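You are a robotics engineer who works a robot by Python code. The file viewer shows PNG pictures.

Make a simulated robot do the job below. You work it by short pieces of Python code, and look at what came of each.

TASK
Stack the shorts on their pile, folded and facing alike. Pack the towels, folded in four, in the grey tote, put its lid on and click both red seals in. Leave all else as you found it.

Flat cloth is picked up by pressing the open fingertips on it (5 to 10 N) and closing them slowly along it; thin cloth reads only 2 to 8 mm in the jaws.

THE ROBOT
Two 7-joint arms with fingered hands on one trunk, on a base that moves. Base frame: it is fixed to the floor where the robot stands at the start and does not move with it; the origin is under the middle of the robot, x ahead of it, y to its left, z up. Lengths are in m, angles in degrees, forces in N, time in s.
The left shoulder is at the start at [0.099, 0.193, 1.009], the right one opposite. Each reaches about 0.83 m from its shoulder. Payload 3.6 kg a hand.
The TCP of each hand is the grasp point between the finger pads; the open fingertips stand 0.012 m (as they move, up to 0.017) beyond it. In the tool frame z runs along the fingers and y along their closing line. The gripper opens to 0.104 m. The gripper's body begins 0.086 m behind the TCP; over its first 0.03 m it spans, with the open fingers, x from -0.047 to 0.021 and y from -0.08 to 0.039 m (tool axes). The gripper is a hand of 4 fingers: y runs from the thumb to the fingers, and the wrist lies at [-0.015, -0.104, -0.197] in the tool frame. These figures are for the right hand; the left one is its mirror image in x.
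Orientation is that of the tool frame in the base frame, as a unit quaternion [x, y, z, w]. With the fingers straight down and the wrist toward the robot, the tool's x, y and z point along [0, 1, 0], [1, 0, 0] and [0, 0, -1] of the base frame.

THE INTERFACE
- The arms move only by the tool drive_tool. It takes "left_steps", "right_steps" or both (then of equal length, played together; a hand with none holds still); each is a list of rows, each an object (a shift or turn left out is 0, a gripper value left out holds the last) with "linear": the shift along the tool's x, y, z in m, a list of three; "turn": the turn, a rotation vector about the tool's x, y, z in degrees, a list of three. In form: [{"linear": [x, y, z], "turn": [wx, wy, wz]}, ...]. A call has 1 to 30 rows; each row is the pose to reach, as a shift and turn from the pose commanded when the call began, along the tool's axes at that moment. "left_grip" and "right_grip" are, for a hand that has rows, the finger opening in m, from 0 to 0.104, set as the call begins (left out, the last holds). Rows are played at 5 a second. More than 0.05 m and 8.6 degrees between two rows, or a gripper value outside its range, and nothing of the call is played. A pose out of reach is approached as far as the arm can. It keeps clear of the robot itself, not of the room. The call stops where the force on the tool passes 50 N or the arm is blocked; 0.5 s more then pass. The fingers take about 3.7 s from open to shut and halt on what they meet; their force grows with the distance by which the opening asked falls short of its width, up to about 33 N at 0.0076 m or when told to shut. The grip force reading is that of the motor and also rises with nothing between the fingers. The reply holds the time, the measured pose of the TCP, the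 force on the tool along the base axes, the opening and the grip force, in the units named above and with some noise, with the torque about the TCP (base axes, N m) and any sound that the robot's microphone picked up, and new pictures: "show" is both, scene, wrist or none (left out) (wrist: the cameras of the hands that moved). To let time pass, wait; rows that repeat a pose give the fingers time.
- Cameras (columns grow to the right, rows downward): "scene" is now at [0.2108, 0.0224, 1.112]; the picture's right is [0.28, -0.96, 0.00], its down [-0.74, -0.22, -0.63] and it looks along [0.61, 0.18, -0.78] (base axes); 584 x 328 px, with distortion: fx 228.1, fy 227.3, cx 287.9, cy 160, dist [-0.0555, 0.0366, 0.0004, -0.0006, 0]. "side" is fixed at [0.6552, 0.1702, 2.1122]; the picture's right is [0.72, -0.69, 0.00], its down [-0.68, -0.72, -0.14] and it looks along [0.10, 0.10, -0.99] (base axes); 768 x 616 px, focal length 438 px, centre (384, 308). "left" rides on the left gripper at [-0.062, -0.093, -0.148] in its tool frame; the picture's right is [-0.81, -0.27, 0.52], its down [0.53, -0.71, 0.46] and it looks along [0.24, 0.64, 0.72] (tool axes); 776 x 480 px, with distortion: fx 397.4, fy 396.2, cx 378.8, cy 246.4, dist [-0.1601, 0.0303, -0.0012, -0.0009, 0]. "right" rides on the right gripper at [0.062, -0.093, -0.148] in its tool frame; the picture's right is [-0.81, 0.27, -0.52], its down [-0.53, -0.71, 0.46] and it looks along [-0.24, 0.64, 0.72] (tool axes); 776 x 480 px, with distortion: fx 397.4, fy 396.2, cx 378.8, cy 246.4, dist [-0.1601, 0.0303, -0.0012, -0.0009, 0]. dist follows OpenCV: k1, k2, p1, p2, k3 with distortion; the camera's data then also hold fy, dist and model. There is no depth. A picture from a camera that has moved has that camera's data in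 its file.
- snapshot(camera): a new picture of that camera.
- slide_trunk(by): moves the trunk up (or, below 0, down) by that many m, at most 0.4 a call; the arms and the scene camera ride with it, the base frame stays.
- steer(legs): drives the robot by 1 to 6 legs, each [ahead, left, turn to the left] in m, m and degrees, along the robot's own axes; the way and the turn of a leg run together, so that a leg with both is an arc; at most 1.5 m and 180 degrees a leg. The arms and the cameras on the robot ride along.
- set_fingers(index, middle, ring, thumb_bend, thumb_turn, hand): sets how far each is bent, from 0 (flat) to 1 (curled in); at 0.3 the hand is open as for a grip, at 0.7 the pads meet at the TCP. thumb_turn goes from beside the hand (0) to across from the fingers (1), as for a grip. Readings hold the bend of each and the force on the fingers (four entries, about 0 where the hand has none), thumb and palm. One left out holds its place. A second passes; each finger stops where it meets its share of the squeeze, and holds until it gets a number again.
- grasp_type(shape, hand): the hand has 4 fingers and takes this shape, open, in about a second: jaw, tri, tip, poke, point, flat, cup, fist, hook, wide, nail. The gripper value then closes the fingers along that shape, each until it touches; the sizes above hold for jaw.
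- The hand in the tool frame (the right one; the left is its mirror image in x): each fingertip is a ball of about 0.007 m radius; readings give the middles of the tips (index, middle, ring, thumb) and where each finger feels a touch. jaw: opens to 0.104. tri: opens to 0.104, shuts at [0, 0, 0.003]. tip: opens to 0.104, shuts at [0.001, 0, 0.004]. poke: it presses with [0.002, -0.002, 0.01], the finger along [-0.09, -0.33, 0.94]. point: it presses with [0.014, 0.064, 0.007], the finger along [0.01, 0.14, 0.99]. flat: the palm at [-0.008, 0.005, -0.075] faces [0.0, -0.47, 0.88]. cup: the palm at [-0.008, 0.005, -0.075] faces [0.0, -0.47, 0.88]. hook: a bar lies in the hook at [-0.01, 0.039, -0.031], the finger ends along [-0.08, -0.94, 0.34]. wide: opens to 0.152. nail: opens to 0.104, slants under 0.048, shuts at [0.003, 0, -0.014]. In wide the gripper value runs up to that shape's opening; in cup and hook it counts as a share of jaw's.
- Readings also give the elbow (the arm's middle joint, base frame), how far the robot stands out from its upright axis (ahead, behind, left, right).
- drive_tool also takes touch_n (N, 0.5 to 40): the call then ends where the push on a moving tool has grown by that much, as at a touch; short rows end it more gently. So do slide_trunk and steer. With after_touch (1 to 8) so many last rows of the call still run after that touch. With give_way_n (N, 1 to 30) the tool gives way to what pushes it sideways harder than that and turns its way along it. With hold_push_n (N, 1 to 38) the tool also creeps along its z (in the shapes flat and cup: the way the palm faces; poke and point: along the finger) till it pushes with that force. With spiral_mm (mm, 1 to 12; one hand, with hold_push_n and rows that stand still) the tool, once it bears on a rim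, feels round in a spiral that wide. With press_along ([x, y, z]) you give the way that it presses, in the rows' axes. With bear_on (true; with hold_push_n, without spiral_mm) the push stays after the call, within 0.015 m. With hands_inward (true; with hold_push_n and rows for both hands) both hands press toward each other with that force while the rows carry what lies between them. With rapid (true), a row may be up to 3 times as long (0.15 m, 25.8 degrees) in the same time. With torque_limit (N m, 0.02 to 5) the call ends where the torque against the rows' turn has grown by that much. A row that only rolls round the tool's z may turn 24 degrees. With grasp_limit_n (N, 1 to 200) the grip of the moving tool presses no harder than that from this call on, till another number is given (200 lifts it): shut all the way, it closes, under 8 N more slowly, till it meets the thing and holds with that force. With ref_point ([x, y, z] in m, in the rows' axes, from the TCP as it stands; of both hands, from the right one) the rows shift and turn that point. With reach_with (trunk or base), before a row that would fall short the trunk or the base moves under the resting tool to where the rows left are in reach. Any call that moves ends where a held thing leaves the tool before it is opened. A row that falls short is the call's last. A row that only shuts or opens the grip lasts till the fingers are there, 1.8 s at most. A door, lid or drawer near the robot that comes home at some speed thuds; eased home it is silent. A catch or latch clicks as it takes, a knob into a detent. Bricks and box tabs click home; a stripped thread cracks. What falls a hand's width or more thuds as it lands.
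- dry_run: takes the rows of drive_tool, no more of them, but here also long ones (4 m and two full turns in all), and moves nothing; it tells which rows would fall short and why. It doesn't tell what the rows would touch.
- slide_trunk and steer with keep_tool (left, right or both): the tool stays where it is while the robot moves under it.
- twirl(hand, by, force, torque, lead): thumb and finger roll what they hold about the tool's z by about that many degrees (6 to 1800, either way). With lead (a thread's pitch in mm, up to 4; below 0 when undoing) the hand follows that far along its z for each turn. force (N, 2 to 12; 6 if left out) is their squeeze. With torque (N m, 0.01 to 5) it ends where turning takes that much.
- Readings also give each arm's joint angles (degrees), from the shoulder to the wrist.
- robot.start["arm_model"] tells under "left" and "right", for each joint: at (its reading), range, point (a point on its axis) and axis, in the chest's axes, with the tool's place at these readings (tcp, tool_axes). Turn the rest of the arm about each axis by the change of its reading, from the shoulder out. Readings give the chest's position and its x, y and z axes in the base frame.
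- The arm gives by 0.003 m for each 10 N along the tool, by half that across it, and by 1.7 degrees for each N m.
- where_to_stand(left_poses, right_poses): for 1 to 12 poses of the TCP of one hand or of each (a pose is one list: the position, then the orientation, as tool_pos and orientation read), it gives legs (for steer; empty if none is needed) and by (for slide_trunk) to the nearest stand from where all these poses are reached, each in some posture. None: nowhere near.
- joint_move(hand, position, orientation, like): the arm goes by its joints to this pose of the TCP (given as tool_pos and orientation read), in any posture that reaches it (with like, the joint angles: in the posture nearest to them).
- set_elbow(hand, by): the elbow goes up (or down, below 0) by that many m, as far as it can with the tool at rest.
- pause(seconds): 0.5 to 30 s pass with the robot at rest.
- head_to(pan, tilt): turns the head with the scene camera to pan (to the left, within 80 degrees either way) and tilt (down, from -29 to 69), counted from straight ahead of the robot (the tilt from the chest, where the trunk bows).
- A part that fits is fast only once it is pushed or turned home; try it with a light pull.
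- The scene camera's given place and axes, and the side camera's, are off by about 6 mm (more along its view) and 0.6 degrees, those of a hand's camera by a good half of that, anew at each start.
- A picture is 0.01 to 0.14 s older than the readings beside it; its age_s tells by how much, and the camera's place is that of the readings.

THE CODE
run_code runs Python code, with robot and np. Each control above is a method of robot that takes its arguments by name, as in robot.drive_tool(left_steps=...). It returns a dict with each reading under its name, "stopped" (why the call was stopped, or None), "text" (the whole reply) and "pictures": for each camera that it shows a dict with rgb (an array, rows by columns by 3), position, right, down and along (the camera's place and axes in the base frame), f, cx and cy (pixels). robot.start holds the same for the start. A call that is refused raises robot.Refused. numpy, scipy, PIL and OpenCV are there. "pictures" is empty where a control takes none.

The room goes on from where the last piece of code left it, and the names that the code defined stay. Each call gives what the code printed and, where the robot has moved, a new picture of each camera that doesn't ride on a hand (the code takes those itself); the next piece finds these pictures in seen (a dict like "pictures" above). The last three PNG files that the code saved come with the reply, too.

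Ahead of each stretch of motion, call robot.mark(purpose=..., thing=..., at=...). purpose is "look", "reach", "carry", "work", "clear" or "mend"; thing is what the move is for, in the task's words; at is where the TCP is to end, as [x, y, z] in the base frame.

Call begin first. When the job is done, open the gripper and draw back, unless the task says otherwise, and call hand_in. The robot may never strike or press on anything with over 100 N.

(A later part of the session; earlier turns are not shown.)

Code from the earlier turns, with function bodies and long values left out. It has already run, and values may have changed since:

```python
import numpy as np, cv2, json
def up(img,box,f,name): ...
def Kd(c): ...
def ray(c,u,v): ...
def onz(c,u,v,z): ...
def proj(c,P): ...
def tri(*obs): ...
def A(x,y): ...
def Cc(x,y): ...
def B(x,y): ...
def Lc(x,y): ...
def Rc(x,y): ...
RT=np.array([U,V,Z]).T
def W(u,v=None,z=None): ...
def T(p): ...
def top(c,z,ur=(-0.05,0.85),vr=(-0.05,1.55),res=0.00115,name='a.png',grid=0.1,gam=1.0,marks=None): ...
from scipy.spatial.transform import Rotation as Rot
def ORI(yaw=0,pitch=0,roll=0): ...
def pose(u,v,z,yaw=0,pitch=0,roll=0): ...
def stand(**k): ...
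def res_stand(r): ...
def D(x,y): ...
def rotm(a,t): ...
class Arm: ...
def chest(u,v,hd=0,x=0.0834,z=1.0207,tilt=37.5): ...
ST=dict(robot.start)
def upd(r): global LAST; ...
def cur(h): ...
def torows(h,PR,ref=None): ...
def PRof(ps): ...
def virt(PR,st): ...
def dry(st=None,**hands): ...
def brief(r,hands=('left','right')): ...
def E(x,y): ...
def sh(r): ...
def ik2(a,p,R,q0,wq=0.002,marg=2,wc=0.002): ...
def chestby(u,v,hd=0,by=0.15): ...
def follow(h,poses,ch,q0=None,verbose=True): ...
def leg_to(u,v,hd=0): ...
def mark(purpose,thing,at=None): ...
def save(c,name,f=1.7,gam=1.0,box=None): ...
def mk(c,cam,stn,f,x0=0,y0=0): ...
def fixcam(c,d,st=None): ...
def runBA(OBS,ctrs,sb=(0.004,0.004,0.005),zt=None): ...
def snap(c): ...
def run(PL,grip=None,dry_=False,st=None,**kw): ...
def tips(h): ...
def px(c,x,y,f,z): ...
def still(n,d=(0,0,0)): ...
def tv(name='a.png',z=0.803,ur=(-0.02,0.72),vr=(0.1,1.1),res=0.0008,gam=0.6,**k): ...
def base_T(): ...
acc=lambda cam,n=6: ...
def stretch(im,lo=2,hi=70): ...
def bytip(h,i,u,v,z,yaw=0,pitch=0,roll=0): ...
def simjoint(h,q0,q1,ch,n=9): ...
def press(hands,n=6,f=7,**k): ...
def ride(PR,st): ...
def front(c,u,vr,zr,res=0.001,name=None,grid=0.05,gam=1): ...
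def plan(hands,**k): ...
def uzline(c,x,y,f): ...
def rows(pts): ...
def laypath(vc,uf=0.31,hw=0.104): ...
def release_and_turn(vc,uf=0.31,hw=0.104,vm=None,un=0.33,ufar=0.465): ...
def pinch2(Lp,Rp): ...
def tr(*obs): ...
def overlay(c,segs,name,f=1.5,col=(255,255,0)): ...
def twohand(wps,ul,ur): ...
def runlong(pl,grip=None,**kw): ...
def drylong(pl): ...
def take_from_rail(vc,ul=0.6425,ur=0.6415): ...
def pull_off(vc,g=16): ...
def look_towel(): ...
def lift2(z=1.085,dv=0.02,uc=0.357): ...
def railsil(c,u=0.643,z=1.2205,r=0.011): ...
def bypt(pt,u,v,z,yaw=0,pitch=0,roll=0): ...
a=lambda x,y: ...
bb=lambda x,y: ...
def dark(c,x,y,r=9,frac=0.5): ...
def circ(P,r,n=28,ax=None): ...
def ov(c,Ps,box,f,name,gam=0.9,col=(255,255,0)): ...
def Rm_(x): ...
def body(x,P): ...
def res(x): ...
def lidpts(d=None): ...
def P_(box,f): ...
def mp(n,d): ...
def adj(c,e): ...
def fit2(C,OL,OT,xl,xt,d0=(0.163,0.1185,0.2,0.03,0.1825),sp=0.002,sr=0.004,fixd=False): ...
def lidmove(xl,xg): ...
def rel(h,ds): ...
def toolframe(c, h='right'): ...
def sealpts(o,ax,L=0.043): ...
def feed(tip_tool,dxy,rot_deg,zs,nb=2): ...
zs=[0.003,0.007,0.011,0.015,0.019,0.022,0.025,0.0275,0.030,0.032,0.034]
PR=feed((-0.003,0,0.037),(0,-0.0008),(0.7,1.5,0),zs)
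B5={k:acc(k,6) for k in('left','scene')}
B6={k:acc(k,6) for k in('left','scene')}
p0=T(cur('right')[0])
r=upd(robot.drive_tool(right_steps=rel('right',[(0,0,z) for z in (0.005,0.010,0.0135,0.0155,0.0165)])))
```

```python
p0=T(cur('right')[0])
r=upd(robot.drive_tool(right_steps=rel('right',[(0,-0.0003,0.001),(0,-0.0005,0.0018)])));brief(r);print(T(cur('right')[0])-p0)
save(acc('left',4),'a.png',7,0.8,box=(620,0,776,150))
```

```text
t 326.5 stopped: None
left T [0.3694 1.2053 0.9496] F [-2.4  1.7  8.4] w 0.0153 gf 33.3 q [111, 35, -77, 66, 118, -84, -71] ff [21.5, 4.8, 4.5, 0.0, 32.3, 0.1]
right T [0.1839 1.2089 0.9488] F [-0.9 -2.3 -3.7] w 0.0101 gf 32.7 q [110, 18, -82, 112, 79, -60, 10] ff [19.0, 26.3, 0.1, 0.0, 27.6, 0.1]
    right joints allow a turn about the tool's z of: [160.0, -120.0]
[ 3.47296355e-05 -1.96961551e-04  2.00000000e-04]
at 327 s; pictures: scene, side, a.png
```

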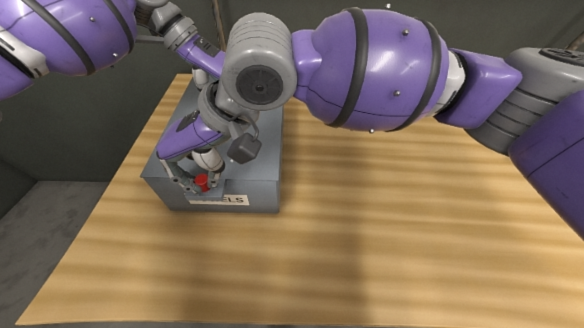

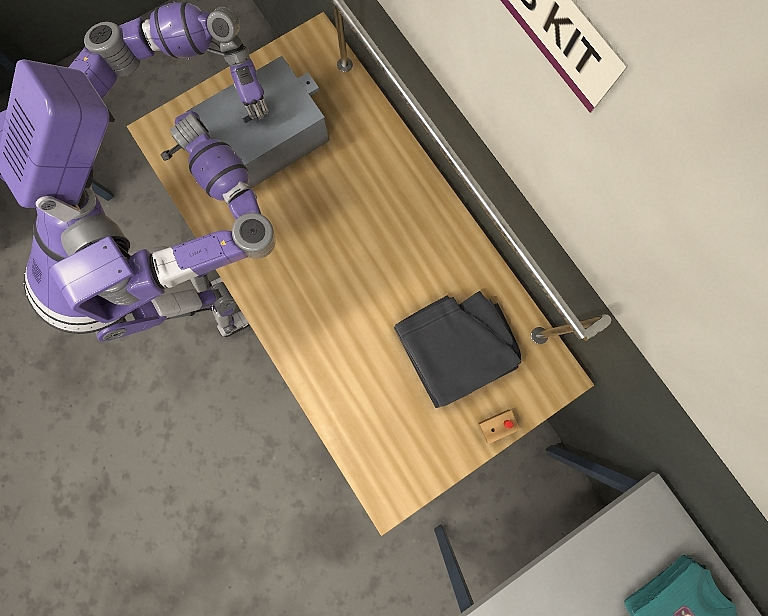

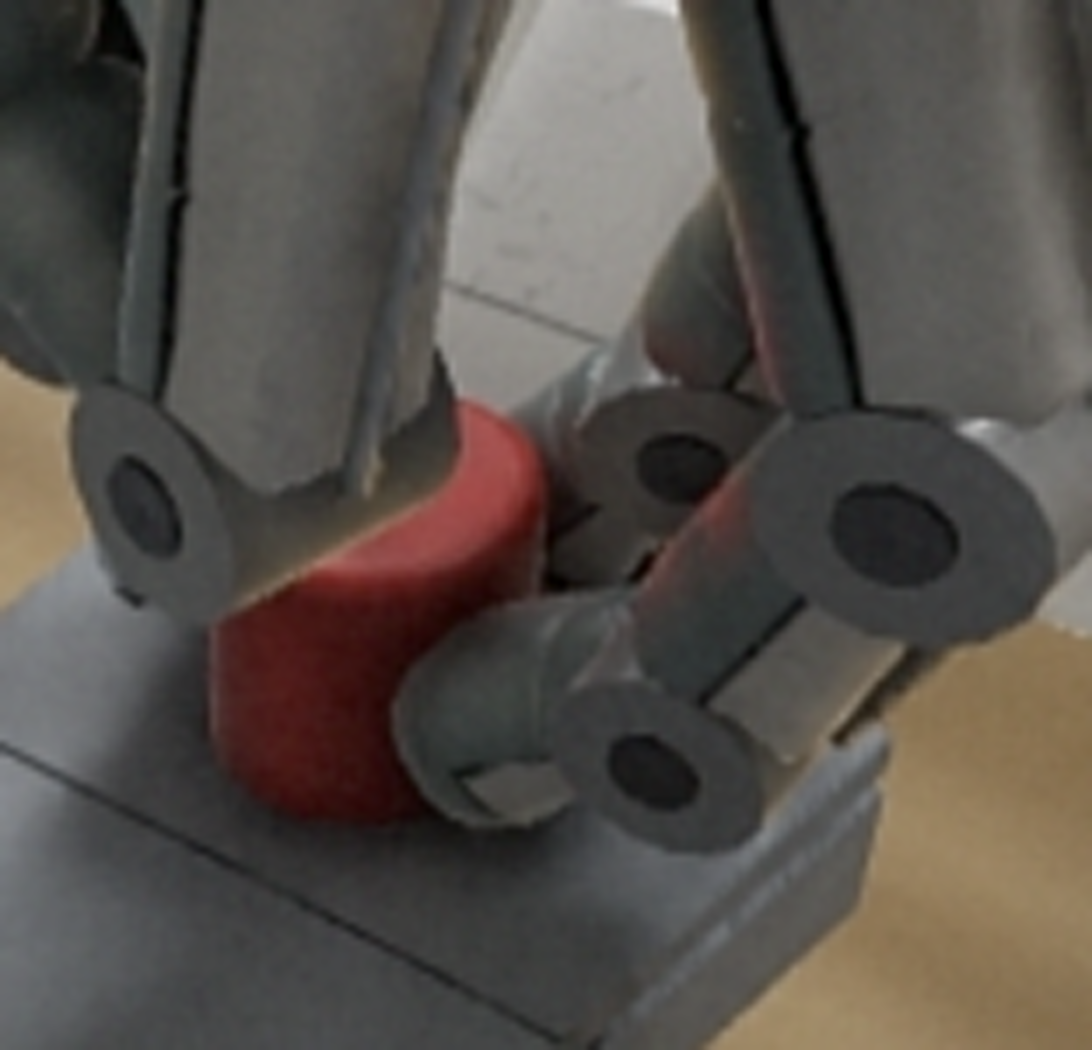

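```python
S5=(-0.135,0.36,0);S4=(-0.125,1.12,0)
b=base_T();pl_,pr_=T(cur('left')[0]),T(cur('right')[0])
print(sh(dry(S4,left=[(0.42,1.28,1.0,-20,0),(0.42,1.28,0.944,-20,0),(0.42,1.28,0.944,-20,0)],right=[(0.5,1.1,1.0,62,0),(0.55,1.207,0.98,62,0),(0.55,1.207,0.935,62,0)])))
o=follow('left',[(0.42,1.28,1.0,-60,0),(0.42,1.28,1.0,-20,0),(0.42,1.28,0.944,-20,0)],chestby(*S4));o=follow('right',[(0.45,0.9,1.0,62,0),(0.55,1.207,0.98,62,0),(0.55,1.207,0.935,62,0)],chestby(*S4))
mark('clear','red seals',(pr_[0],pr_[1],1.0))
r=upd(robot.drive_tool(left_steps=rel('left',[(0,0,0.003),(0,0,0.004),(0,0,0.004),(0,0,0.005)]),right_steps=rel('right',[(0,0,-0.001),(0,0,-0.0015),(0,0,-0.001),(0,0,0)]),left_grip=0.045,right_grip=0.042));brief(r)
if min(ST['left_gripper_width'],ST['right_gripper_width'])>0.026:
    RL=cur('left')[1];RR=cur('right')[1]
    Lp=[(W(pl_[0],pl_[1],0.995),RL),(0.365,1.215,1.01,-62,0),(0.42+b[0]-S4[0],1.28+b[1]-S4[1],1.005,-20,0)]
    Rp=[(W(pr_[0],pr_[1],0.995),RR),(0.26,1.04,1.015,75,0),(0.465+b[0]-S5[0],0.07+b[1]-S5[1],0.975,60,0)]
    pl=plan(dict(left=Lp,right=Rp),v=0.19,w=36,ease=0.5);t=drylong(pl);print(len(pl['left']),t)
    if t.startswith('every'):
        r=runlong(pl)
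        C1={k:acc(k,6) for k in('left','scene')};save(C1['scene'],'a.png',4,0.9,box=(100,50,330,230))
        if not r['stopped']:
            mark('reach','red seals',(0.465,0.07,0.975))
            r=upd(robot.steer(legs=[leg_to(*S5)]));brief(r);print(base_T())
            C2={k:acc(k,6) for k in('left','right','scene')}
            ov(C2['right'],[circ(W(0.4703,0.0594,0.8472),0.011),circ(W(0.4703,0.0594,0.8273),0.011),circ(W(0.4256,0.0678,0.827),0.005)],(200,320,400,480),5,'b.png');save(C2['scene'],'c.png',2)
```

```text
every row is in reach
l [0.42, 1.28, 1.0, -60.0, 0.0] err 0.000 0.0 [114, 54, -75, 98, 100, -66, -18] elbow [0.15 1.55 1.14] sw 0.440
l [0.42, 1.28, 1.0, -20.0, 0.0] err 0.000 0.0 [114, 55, -75, 113, 69, -72, 39] elbow [0.15 1.55 1.14] sw 0.382
l [0.42, 1.28, 0.944, -20.0, 0.0] err 0.000 0.0 [108, 56, -78, 113, 62, -66, 41] elbow [0.15 1.55 1.12] sw 0.379
r [0.45, 0.9, 1.0, 62.0, 0.0] err 0.000 0.0 [109, 53, -67, 84, 103, -74, -34] elbow [0.15 0.69 1.13] sw 0.485
r [0.55, 1.207, 0.98, 62.0, 0.0] err 0.000 0.0 [118, -4, -75, 31, 95, -64, -32] elbow [0.26 0.97 1.15] sw 0.594
r [0.55, 1.207, 0.935, 62.0, 0.0] err 0.000 0.0 [113, -3, -76, 31, 94, -60, -34] elbow [0.26 0.97 1.13] sw 0.594
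t 328.6 stopped: None
left T [0.3693 1.2052 0.9488] F [-0.3  0.1  0.2] w 0.043 gf 0.1 q [111, 35, -77, 66, 117, -85, -71] ff [0.0, 0.0, 0.0, 0.0, 0.1, 0.1]
right T [0.1849 1.2105 0.9515] F [0.5 0.7 0. ] w 0.0407 gf 0.1 q [110, 17, -82, 112, 79, -61, 10] ff [0.0, 0.1, 0.0, 0.1, 0.0, 0.0]
    left joints allow a turn about the tool's z of: [50.0, -250.0] | right joints allow a turn about the tool's z of: [160.0, -120.0]
23 every row is in reach
t 333.7 stopped: None
left T [0.3512 1.2313 1.0053] F [-0.1 -0.   0.1] w 0.0454 gf 0.1 q [123, 55, -86, 112, 72, -66, 41] ff [0.0, 0.0, 0.1, 0.0, 0.0, 0.1]
right T [0.4066 0.7808 0.9749] F [0.7 1.2 0.6] w 0.0428 gf 0.0 q [108, 55, -68, 70, 106, -74, -47] ff [0.0, 0.0, 0.0, 0.0, 0.0, 0.0]
    left joints allow a turn about the tool's z of: [180.0, -160.0] | right joints allow a turn about the tool's z of: [200.0, -40.0]
t 340.4 stopped: None
left T [0.4097 0.5105 1.0051] F [-0.4 -0.3 -0.1] w 0.0454 gf 0.1 q [123, 55, -86, 112, 72, -66, 41] ff [0.0, 0.0, 0.0, 0.0, 0.1, 0.0]
right T [0.4551 0.059  0.9746] F [0.8 1.1 0.2] w 0.0428 gf 0.1 q [108, 55, -68, 70, 106, -74, -47] ff [0.1, 0.1, 0.0, 0.0, 0.0, 0.0]
[-0.13814327  0.36147738 -0.66154072]
at 340 s; pictures: scene, side, a.png, b.png, c.png
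```

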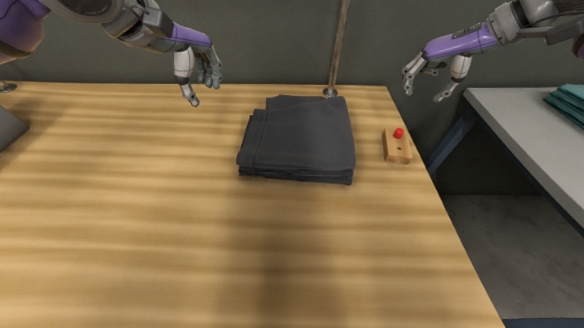

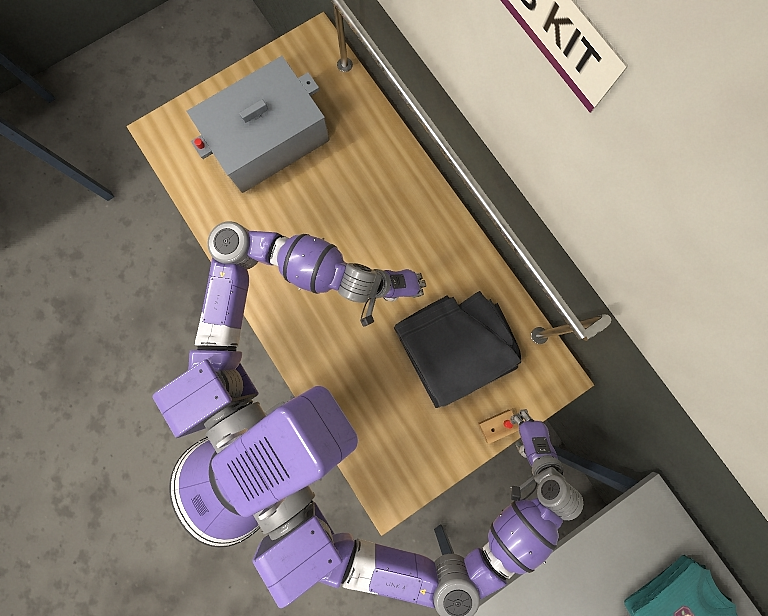

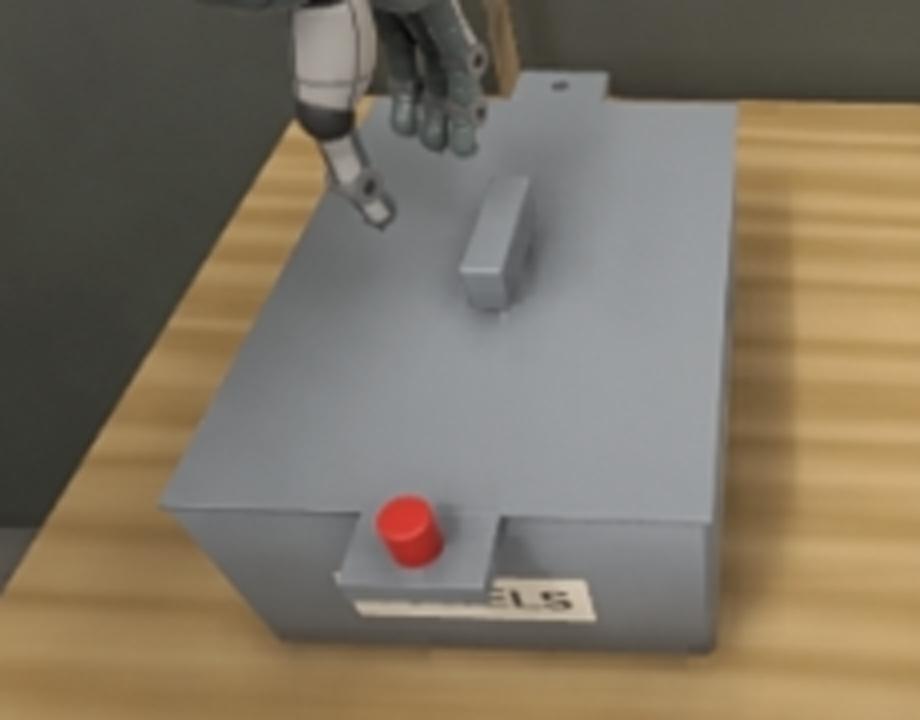

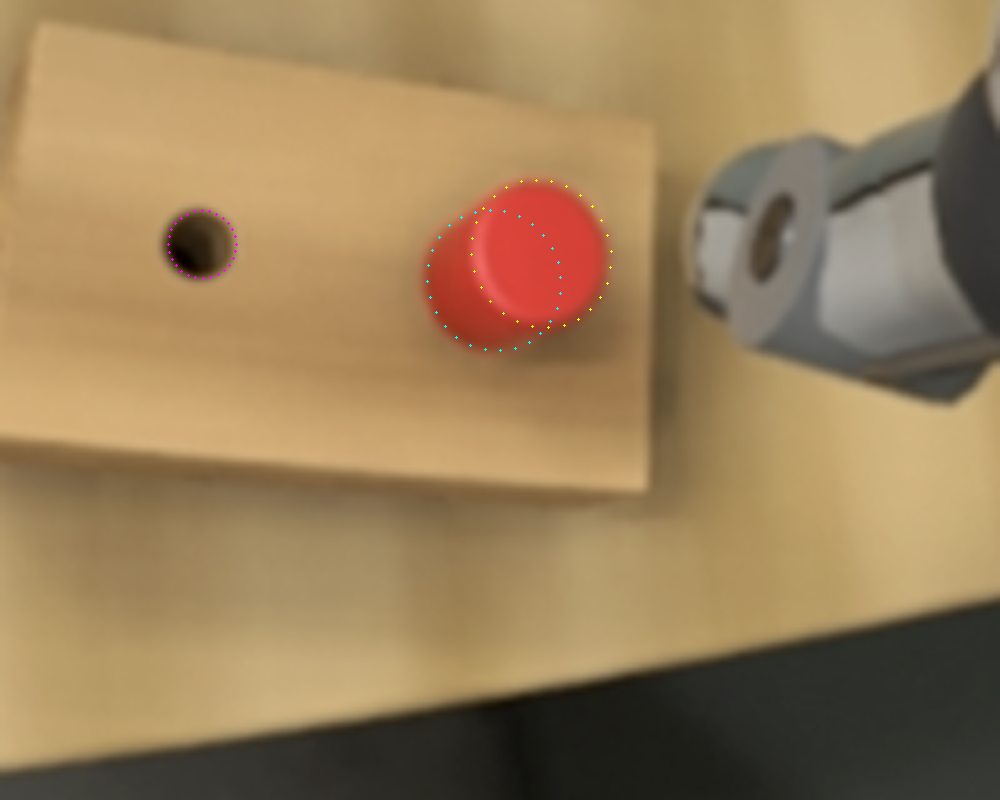

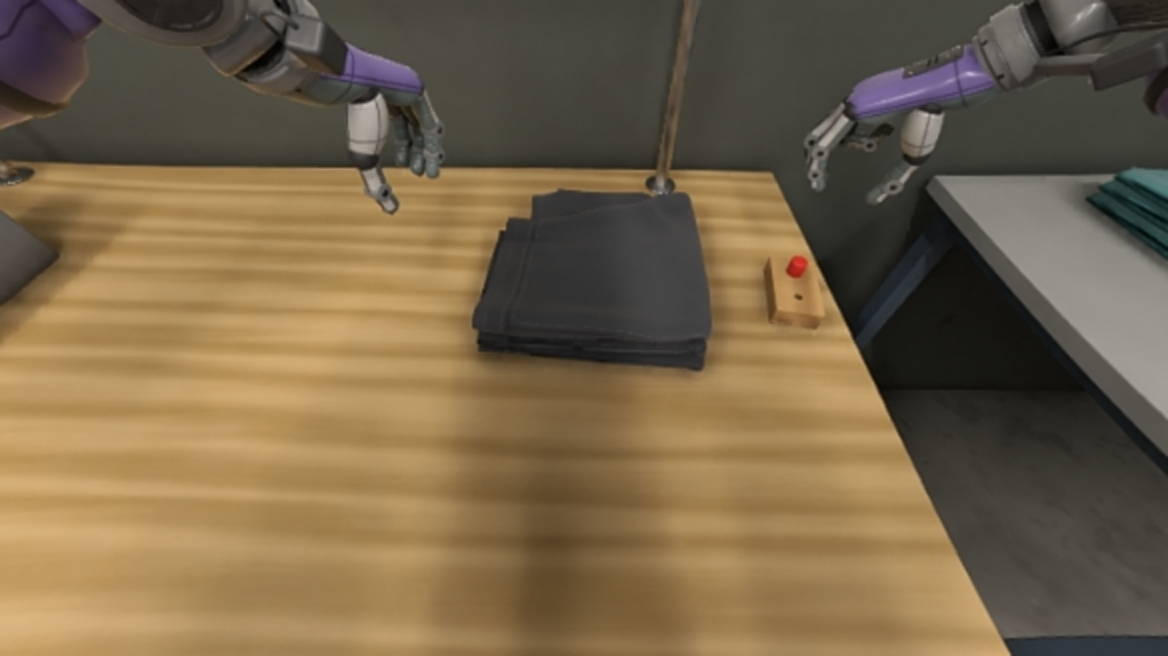

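```python
SP=(0.4707,0.0589)
Rp=[(0.4695,0.059,0.905,60,0),(SP[0],SP[1],0.8438,60,0)]
pl=plan(dict(right=Rp),v=0.085,ease=0.75);t=drylong(pl);print(len(pl['right']),t)
if t.startswith('every'):
    mark('reach','red seals',Rp[-1])
    r=run(pl,grip=dict(right=0.036))
    if not r['stopped'] and np.linalg.norm(T(cur('right')[0])-Rp[-1][:3])<0.002:
        r=upd(robot.drive_tool(right_steps=still(1),right_grip=0,grasp_limit_n=16));brief(r,['right']);print(ST['right_fingertips'])
        save(acc('right',4),'a.png',9,0.8,box=(310,260,420,370))
        if 0.008<ST['right_gripper_width']<0.024 and ST['right_finger_force']>8:
            p=T(cur('right')[0]);mark('carry','red seals',(p[0],p[1],0.88))
            r=run(plan(dict(right=[(p[0],p[1],0.882,60,0)]),v=0.05,ease=0.5));print(ST['right_fingertips'])
            D1={k:acc(k,8) for k in('left','right','scene')}
            save(D1['right'],'b.png',9,0.8,box=(310,260,420,370));save(D1['left'],'c.png',1.4,0.8)
```

```text
11 every row is in reach
t 343.0 stopped: None
right T [0.471  0.058  0.8437] F [0.7 0.9 0.2] w 0.0355 gf 0.1 q [96, 48, -69, 58, 108, -64, -62] ff [0.0, 0.0, 0.0, 0.0, 0.0, 0.0]
    right joints allow a turn about the tool's z of: [180.0, -20.0]
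t 345.1 stopped: None
right T [0.471  0.0581 0.8441] F [0.8 0.8 1. ] w 0.0133 gf 11.1 q [96, 48, -69, 58, 108, -64, -61] ff [5.3, 4.5, 0.0, 0.0, 10.3, 0.0]
    right joints allow a turn about the tool's z of: [180.0, -20.0]
[[0.0084, 0.0125, 0.0043], [-0.0101, 0.0104, 0.0034], [-0.0246, -0.0066, -0.061], [0.0001, -0.0169, 0.0033]]
t 346.4 stopped: None
right T [0.4709 0.0579 0.8819] F [0.7 1.  0.1] w 0.014 gf 11.5 q [99, 50, -68, 62, 106, -67, -57] ff [5.3, 4.6, 0.0, 0.1, 10.1, 0.0]
    right joints allow a turn about the tool's z of: [190.0, -30.0]
[[0.0084, 0.0125, 0.0043], [-0.0101, 0.0104, 0.0034], [-0.025, -0.0042, -0.066], [0.0001, -0.0169, 0.0033]]
at 346 s; pictures: scene, side, a.png, b.png, c.png
```

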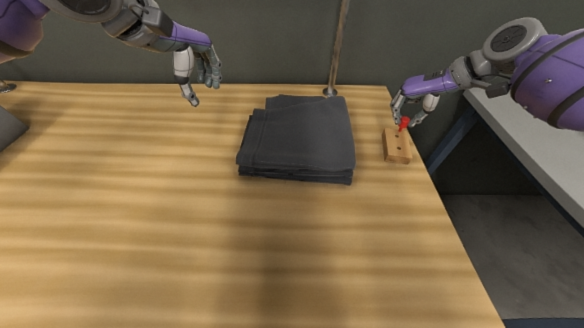

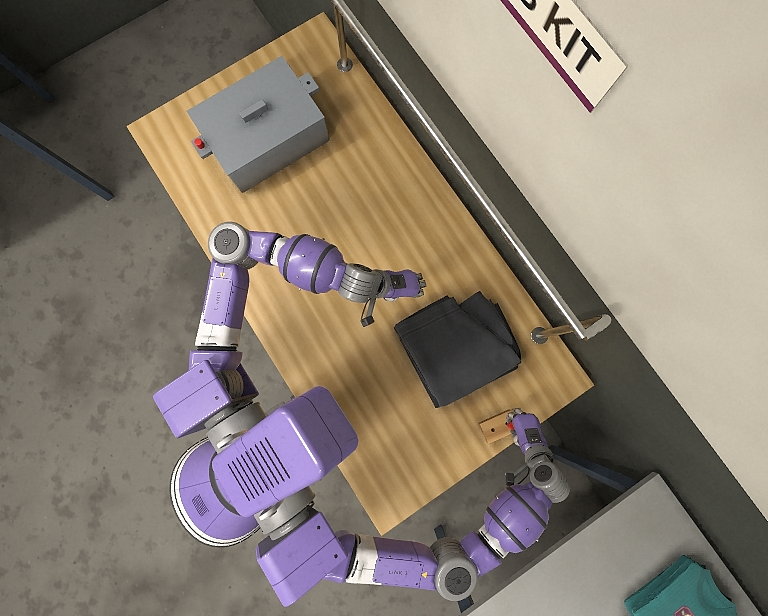

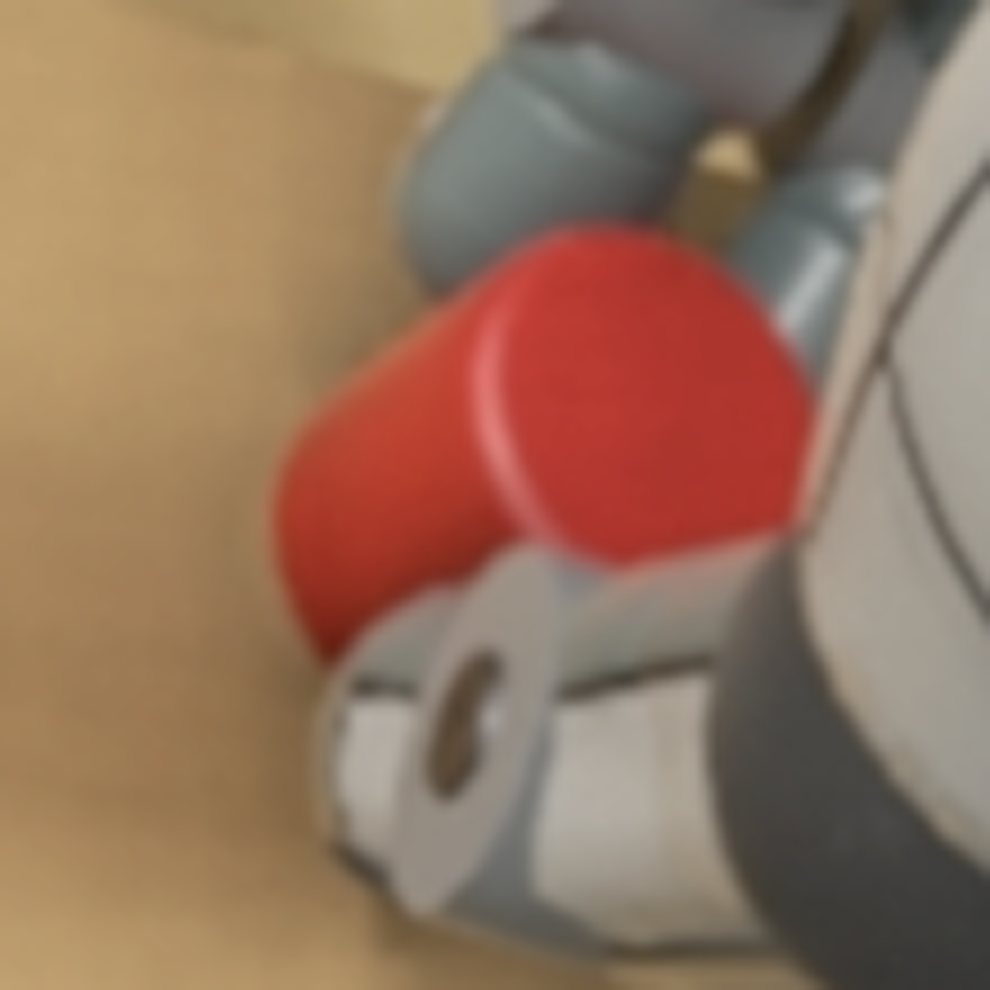

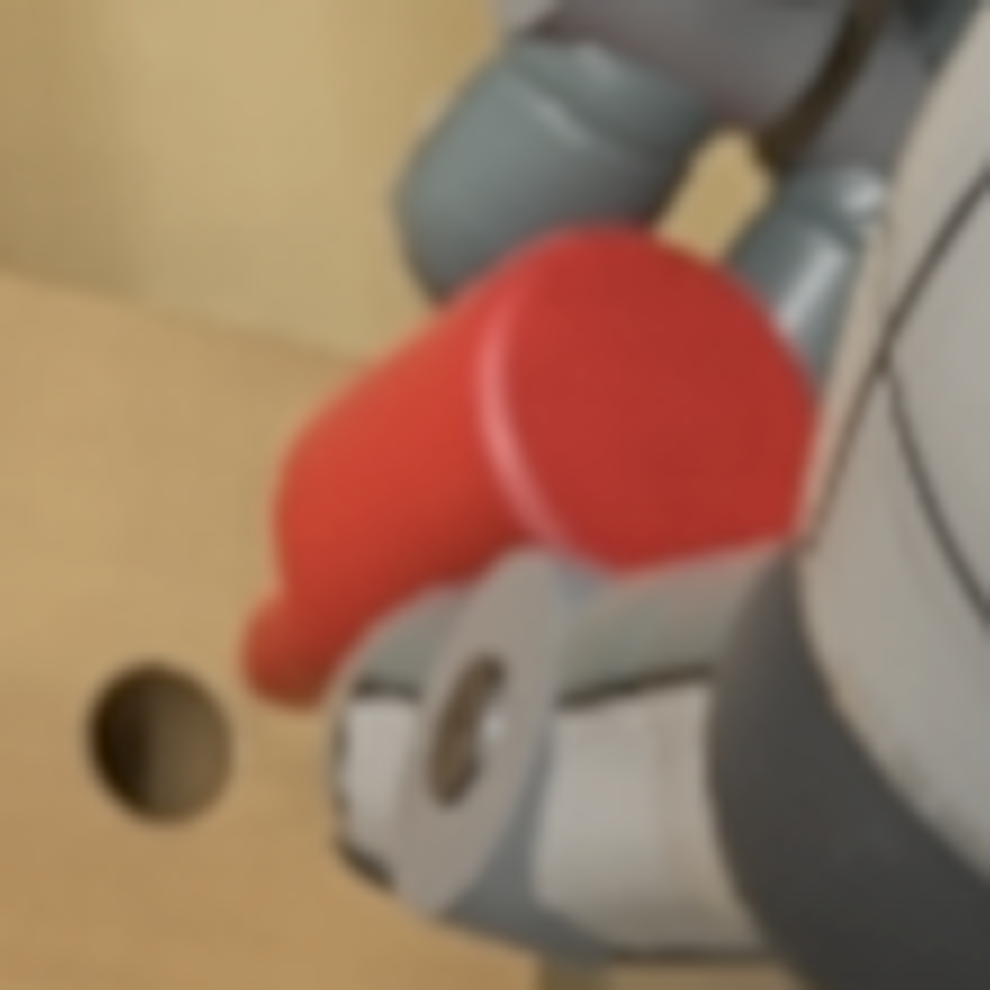

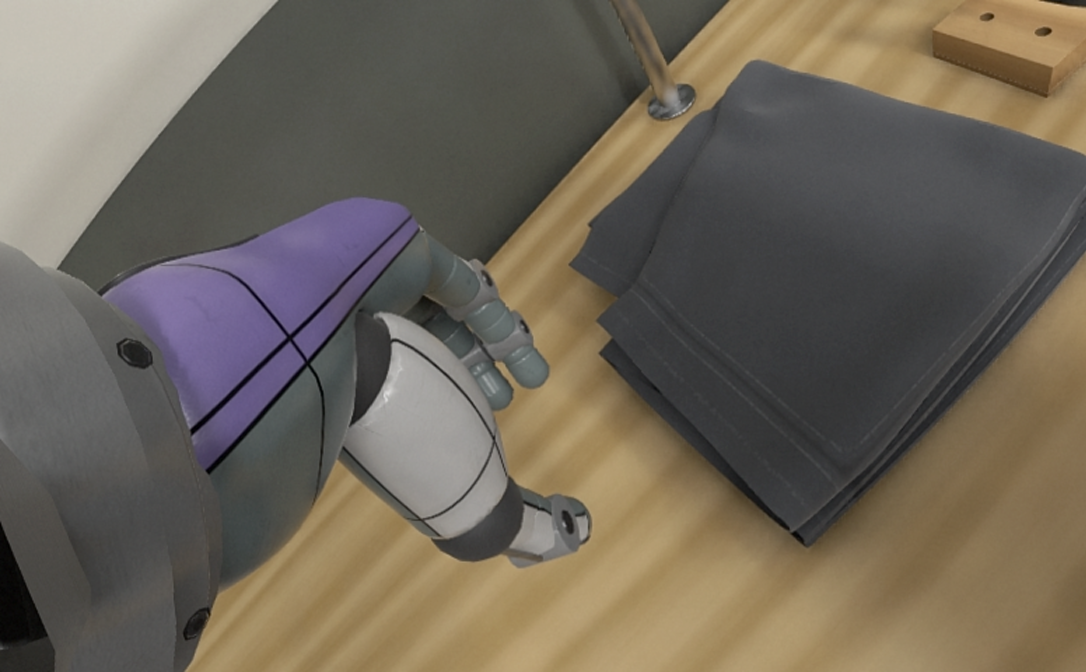

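```python
sd=acc('side',4)
print('blue leg foot',T(onz(sd,108,197,0)).round(2),T(onz(sd,46,95,0)).round(2))
for z in(0.7,0.8): print(z,T(onz(sd,0,128,z)).round(2),T(onz(sd,0,35,z)).round(2))
print([l for l in ST['text'].split('\n') if l.startswith('stands')])
S4=(-0.105,1.16,0)
o=follow('left',[(0.44,1.315,1.005,-20,0),(0.42,1.28,0.944,-20,0)],chestby(*S4));o=follow('right',[(0.5,1.06,1.02,55,0),(0.55,1.207,0.98,55,0),(0.55,1.207,0.935,55,0)],chestby(*S4))
print(sh(dry(S4,left=[(0.44,1.315,1.005,-20,0),(0.42,1.28,0.944,-20,0),(0.42,1.28,0.944,-20,0)],right=[(0.5,1.06,1.02,55,0),(0.55,1.207,0.98,55,0),(0.55,1.207,0.93,55,0)])))
save(sd,'a.png',2.2,0.7,box=(0,0,420,330))
```

```text
blue leg foot [-0.41  1.89  0.  ] [-0.41  2.57  0.  ]
0.7 [-0.38  1.83  0.7 ] [-0.22  2.15  0.7 ]
0.8 [-0.33  1.72  0.8 ] [-0.18  2.03  0.8 ]
['stands out: [0.67, 0.26, 0.5, 0.5]']
l [0.44, 1.315, 1.005, -20.0, 0.0] err 0.000 0.0 [123, 55, -85, 113, 71, -67, 41] elbow [0.17 1.59 1.17] sw 0.382
l [0.42, 1.28, 0.944, -20.0, 0.0] err 0.000 0.0 [116, 52, -88, 118, 59, -66, 52] elbow [0.18 1.58 1.14] sw 0.360
r [0.5, 1.06, 1.02, 55.0, 0.0] err 0.000 0.0 [115, 38, -71, 83, 92, -69, -12] elbow [0.23 0.8  1.14] sw 0.488
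r [0.55, 1.207, 0.98, 55.0, 0.0] err 0.000 0.0 [115, 12, -76, 58, 86, -63, -11] elbow [0.28 0.93 1.14] sw 0.554
r [0.55, 1.207, 0.935, 55.0, 0.0] err 0.000 0.0 [111, 12, -77, 58, 84, -59, -12] elbow [0.28 0.93 1.11] sw 0.554
every row is in reach
at 346 s; pictures: scene, side, a.png
```

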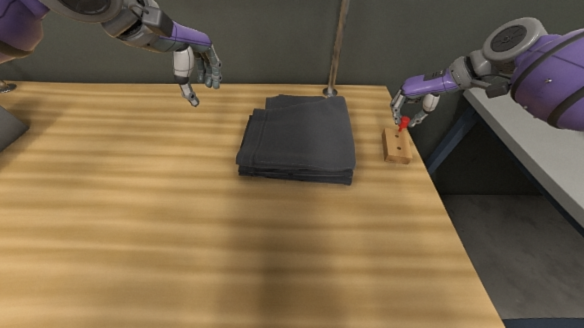

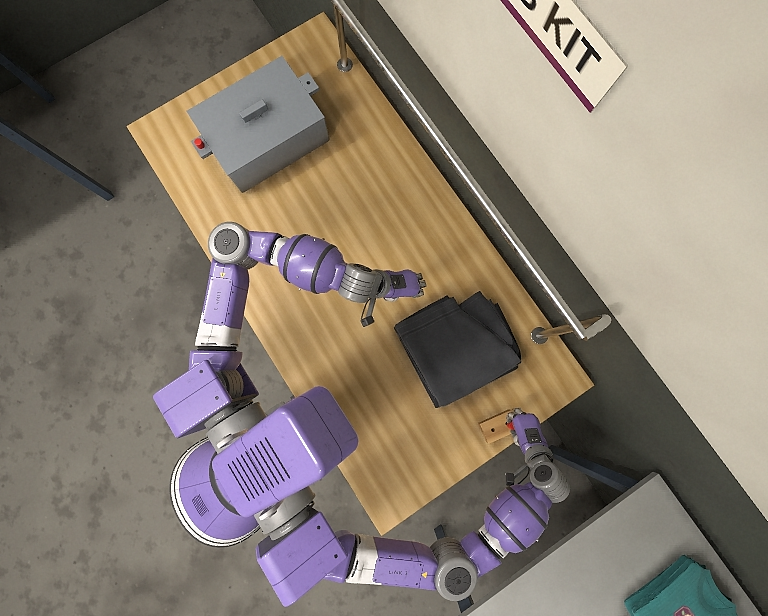

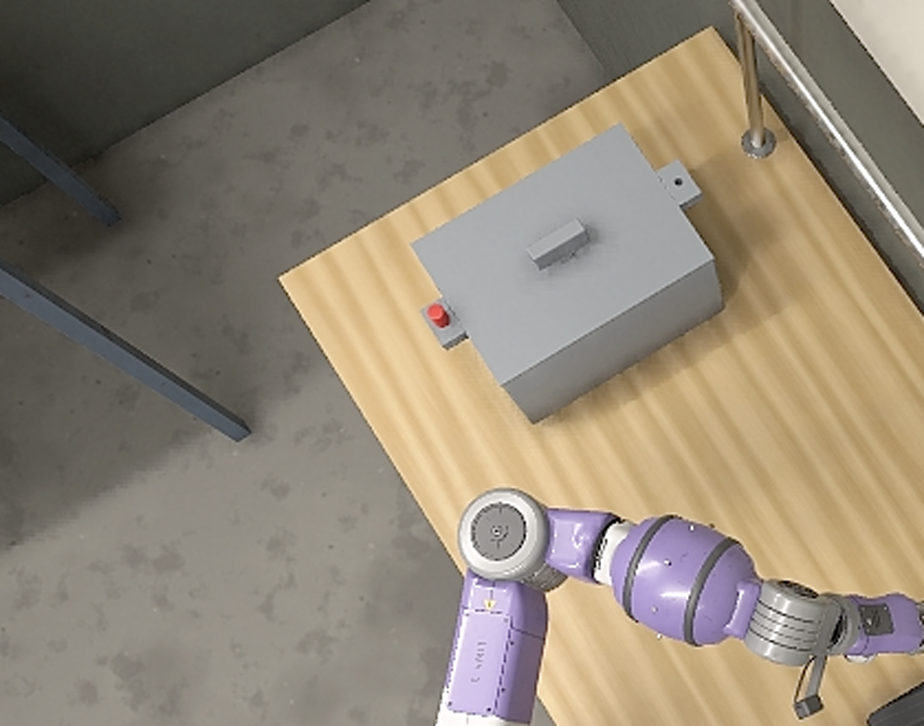

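```python
b=base_T();du,dv=b[0]-S4[0],b[1]-S4[1]
Rp=[(0.47,0.085,0.945,59,0),(0.5+du,1.06+dv,1.02,54.5,0)]
pl=plan(dict(right=Rp),v=0.16,ease=0.5);t=drylong(pl);print(len(pl['right']),t)
if t.startswith('every'):
    mark('carry','red seals',(0.55,1.207,0.985))
    r=run(pl)
    if not r['stopped']:
        r=upd(robot.steer(legs=[leg_to(*S4)]));brief(r);print(base_T())
        E1={k:acc(k,8) for k in('left','right','scene','side')}
        save(E1['left'],'a.png',1.4,0.8);save(E1['right'],'b.png',1.4,0.8);save(E1['scene'],'c.png',2,0.9)
```

```text
11 every row is in reach
t 349.0 stopped: None
right T [0.4677 0.2617 1.0206] F [0.6 1.  0.2] w 0.014 gf 11.3 q [116, 37, -72, 82, 92, -69, -12] ff [4.7, 5.8, 0.0, 0.0, 10.0, 0.0]
    right joints allow a turn about the tool's z of: [160.0, -60.0]
t 356.9 stopped: None
left T [0.4342 1.3292 1.0051] F [-0.2  0.2  0.2] w 0.0454 gf 0.1 q [123, 55, -86, 112, 72, -66, 41] ff [0.0, 0.1, 0.1, 0.1, 0.0, 0.0]
right T [0.4973 1.0816 1.0202] F [0.7 1.1 0.4] w 0.0148 gf 11.2 q [116, 37, -72, 82, 92, -69, -12] ff [5.9, 6.3, 0.2, 0.1, 10.7, 0.0]
[-0.11001086  1.16754792  0.6591927 ]
at 357 s; pictures: scene, side, a.png, b.png, c.png
```

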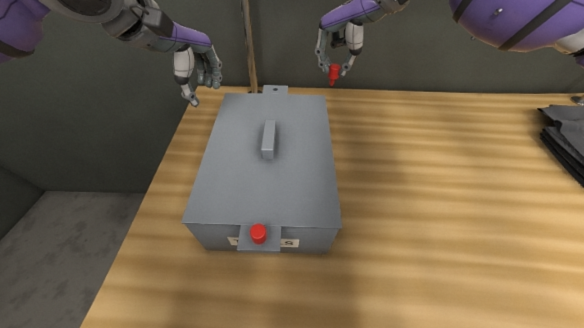

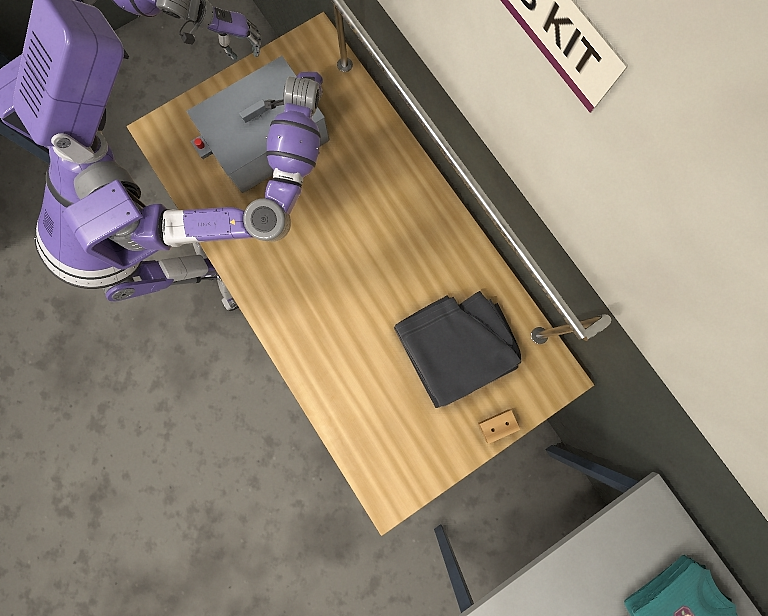

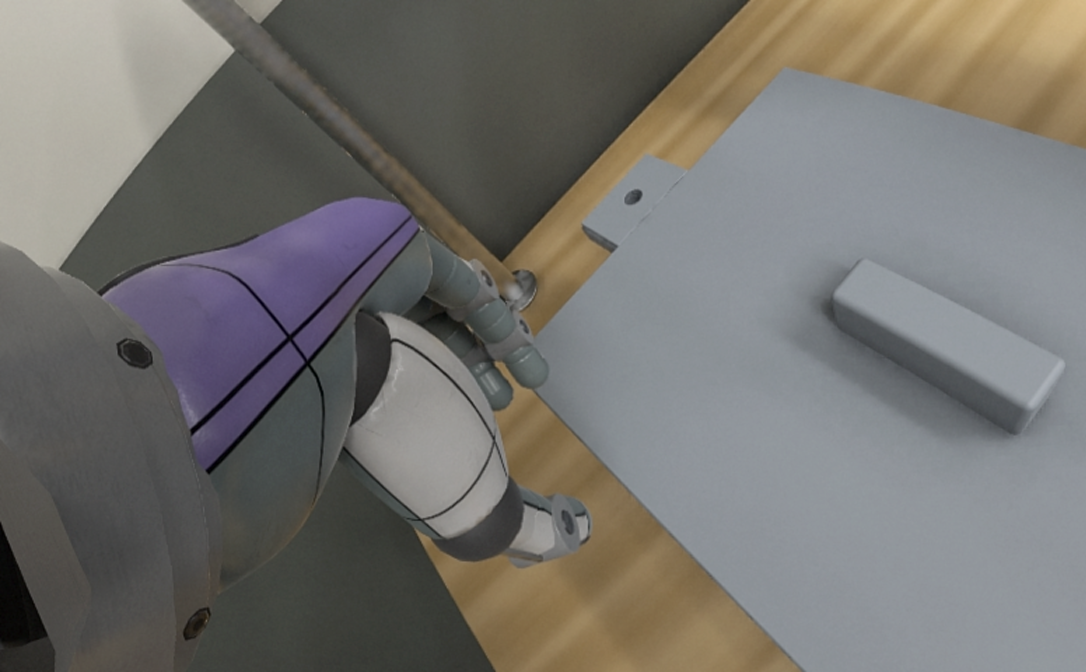

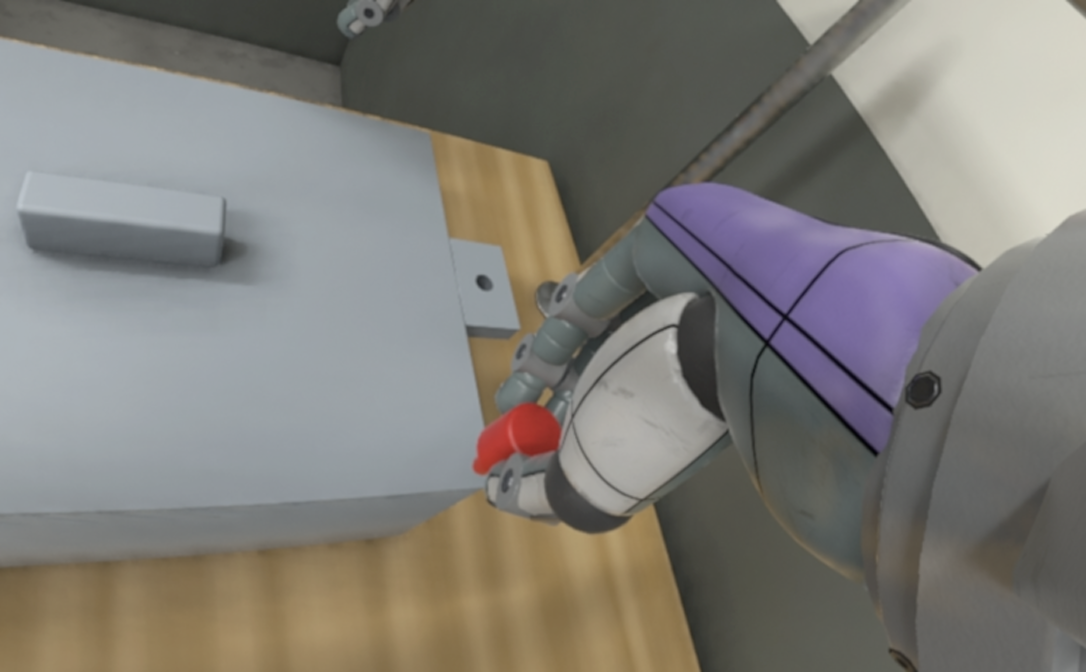

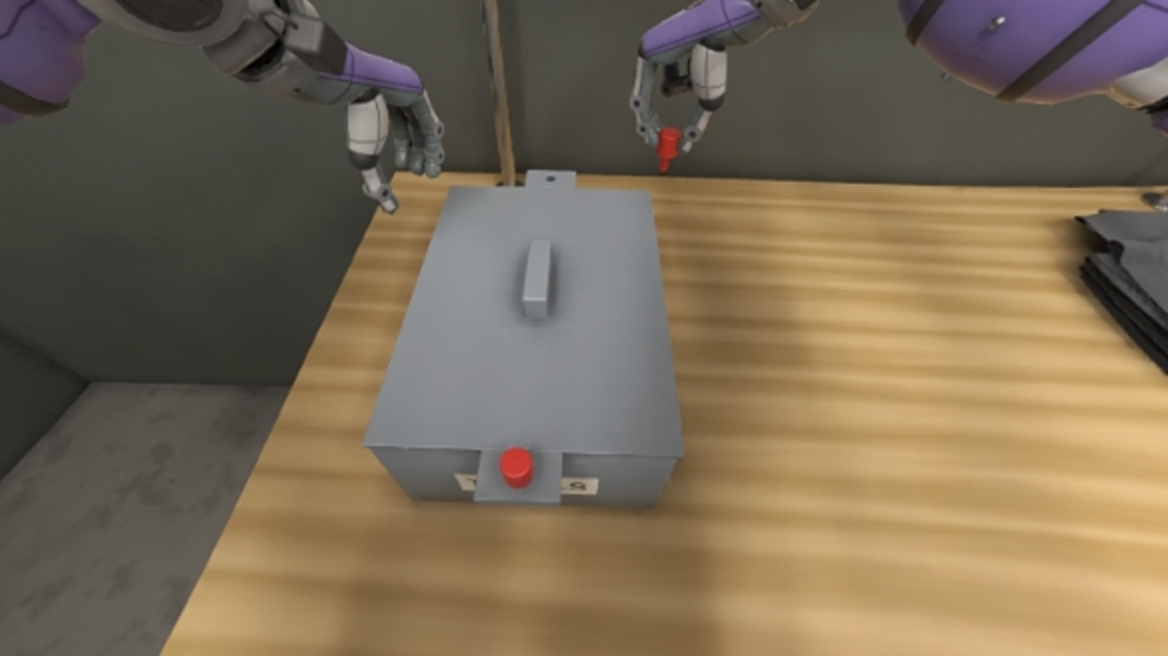

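```python
hl=dark(E1['left'],452,140.5,9);hr=dark(E1['right'],346,202,9);hs=dark(E1['scene'],275,89,3)
for k,q in(('left',hl),('right',hr),('scene',hs)): print(k,np.round(q,1),T(onz(E1[k],*q,0.9322)).round(4))
X,e=tri((E1['left'],*hl),(E1['right'],*hr));print(T(X).round(4),e)
save(E1['left'],'a.png',11,0.8,box=(405,100,500,185));save(E1['right'],'b.png',11,0.8,box=(310,160,385,250))
p,R=cur('right')
ov(E1['right'],[p+sealpts((-0.0005,0.001,-0.004),(0,0,1),0.042)@R.T],(310,260,420,370),9,'c.png')
```

```text
left [452.3 140.4] [0.5515 1.2054 0.9322]
right [345.1 201.5] [0.5515 1.2073 0.9322]
scene [275.  89.] [0.5537 1.2048 0.9322]
[0.5502 1.2061 0.9337] [0.0002, 0.0002]
at 357 s; pictures: a.png, b.png, c.png
```

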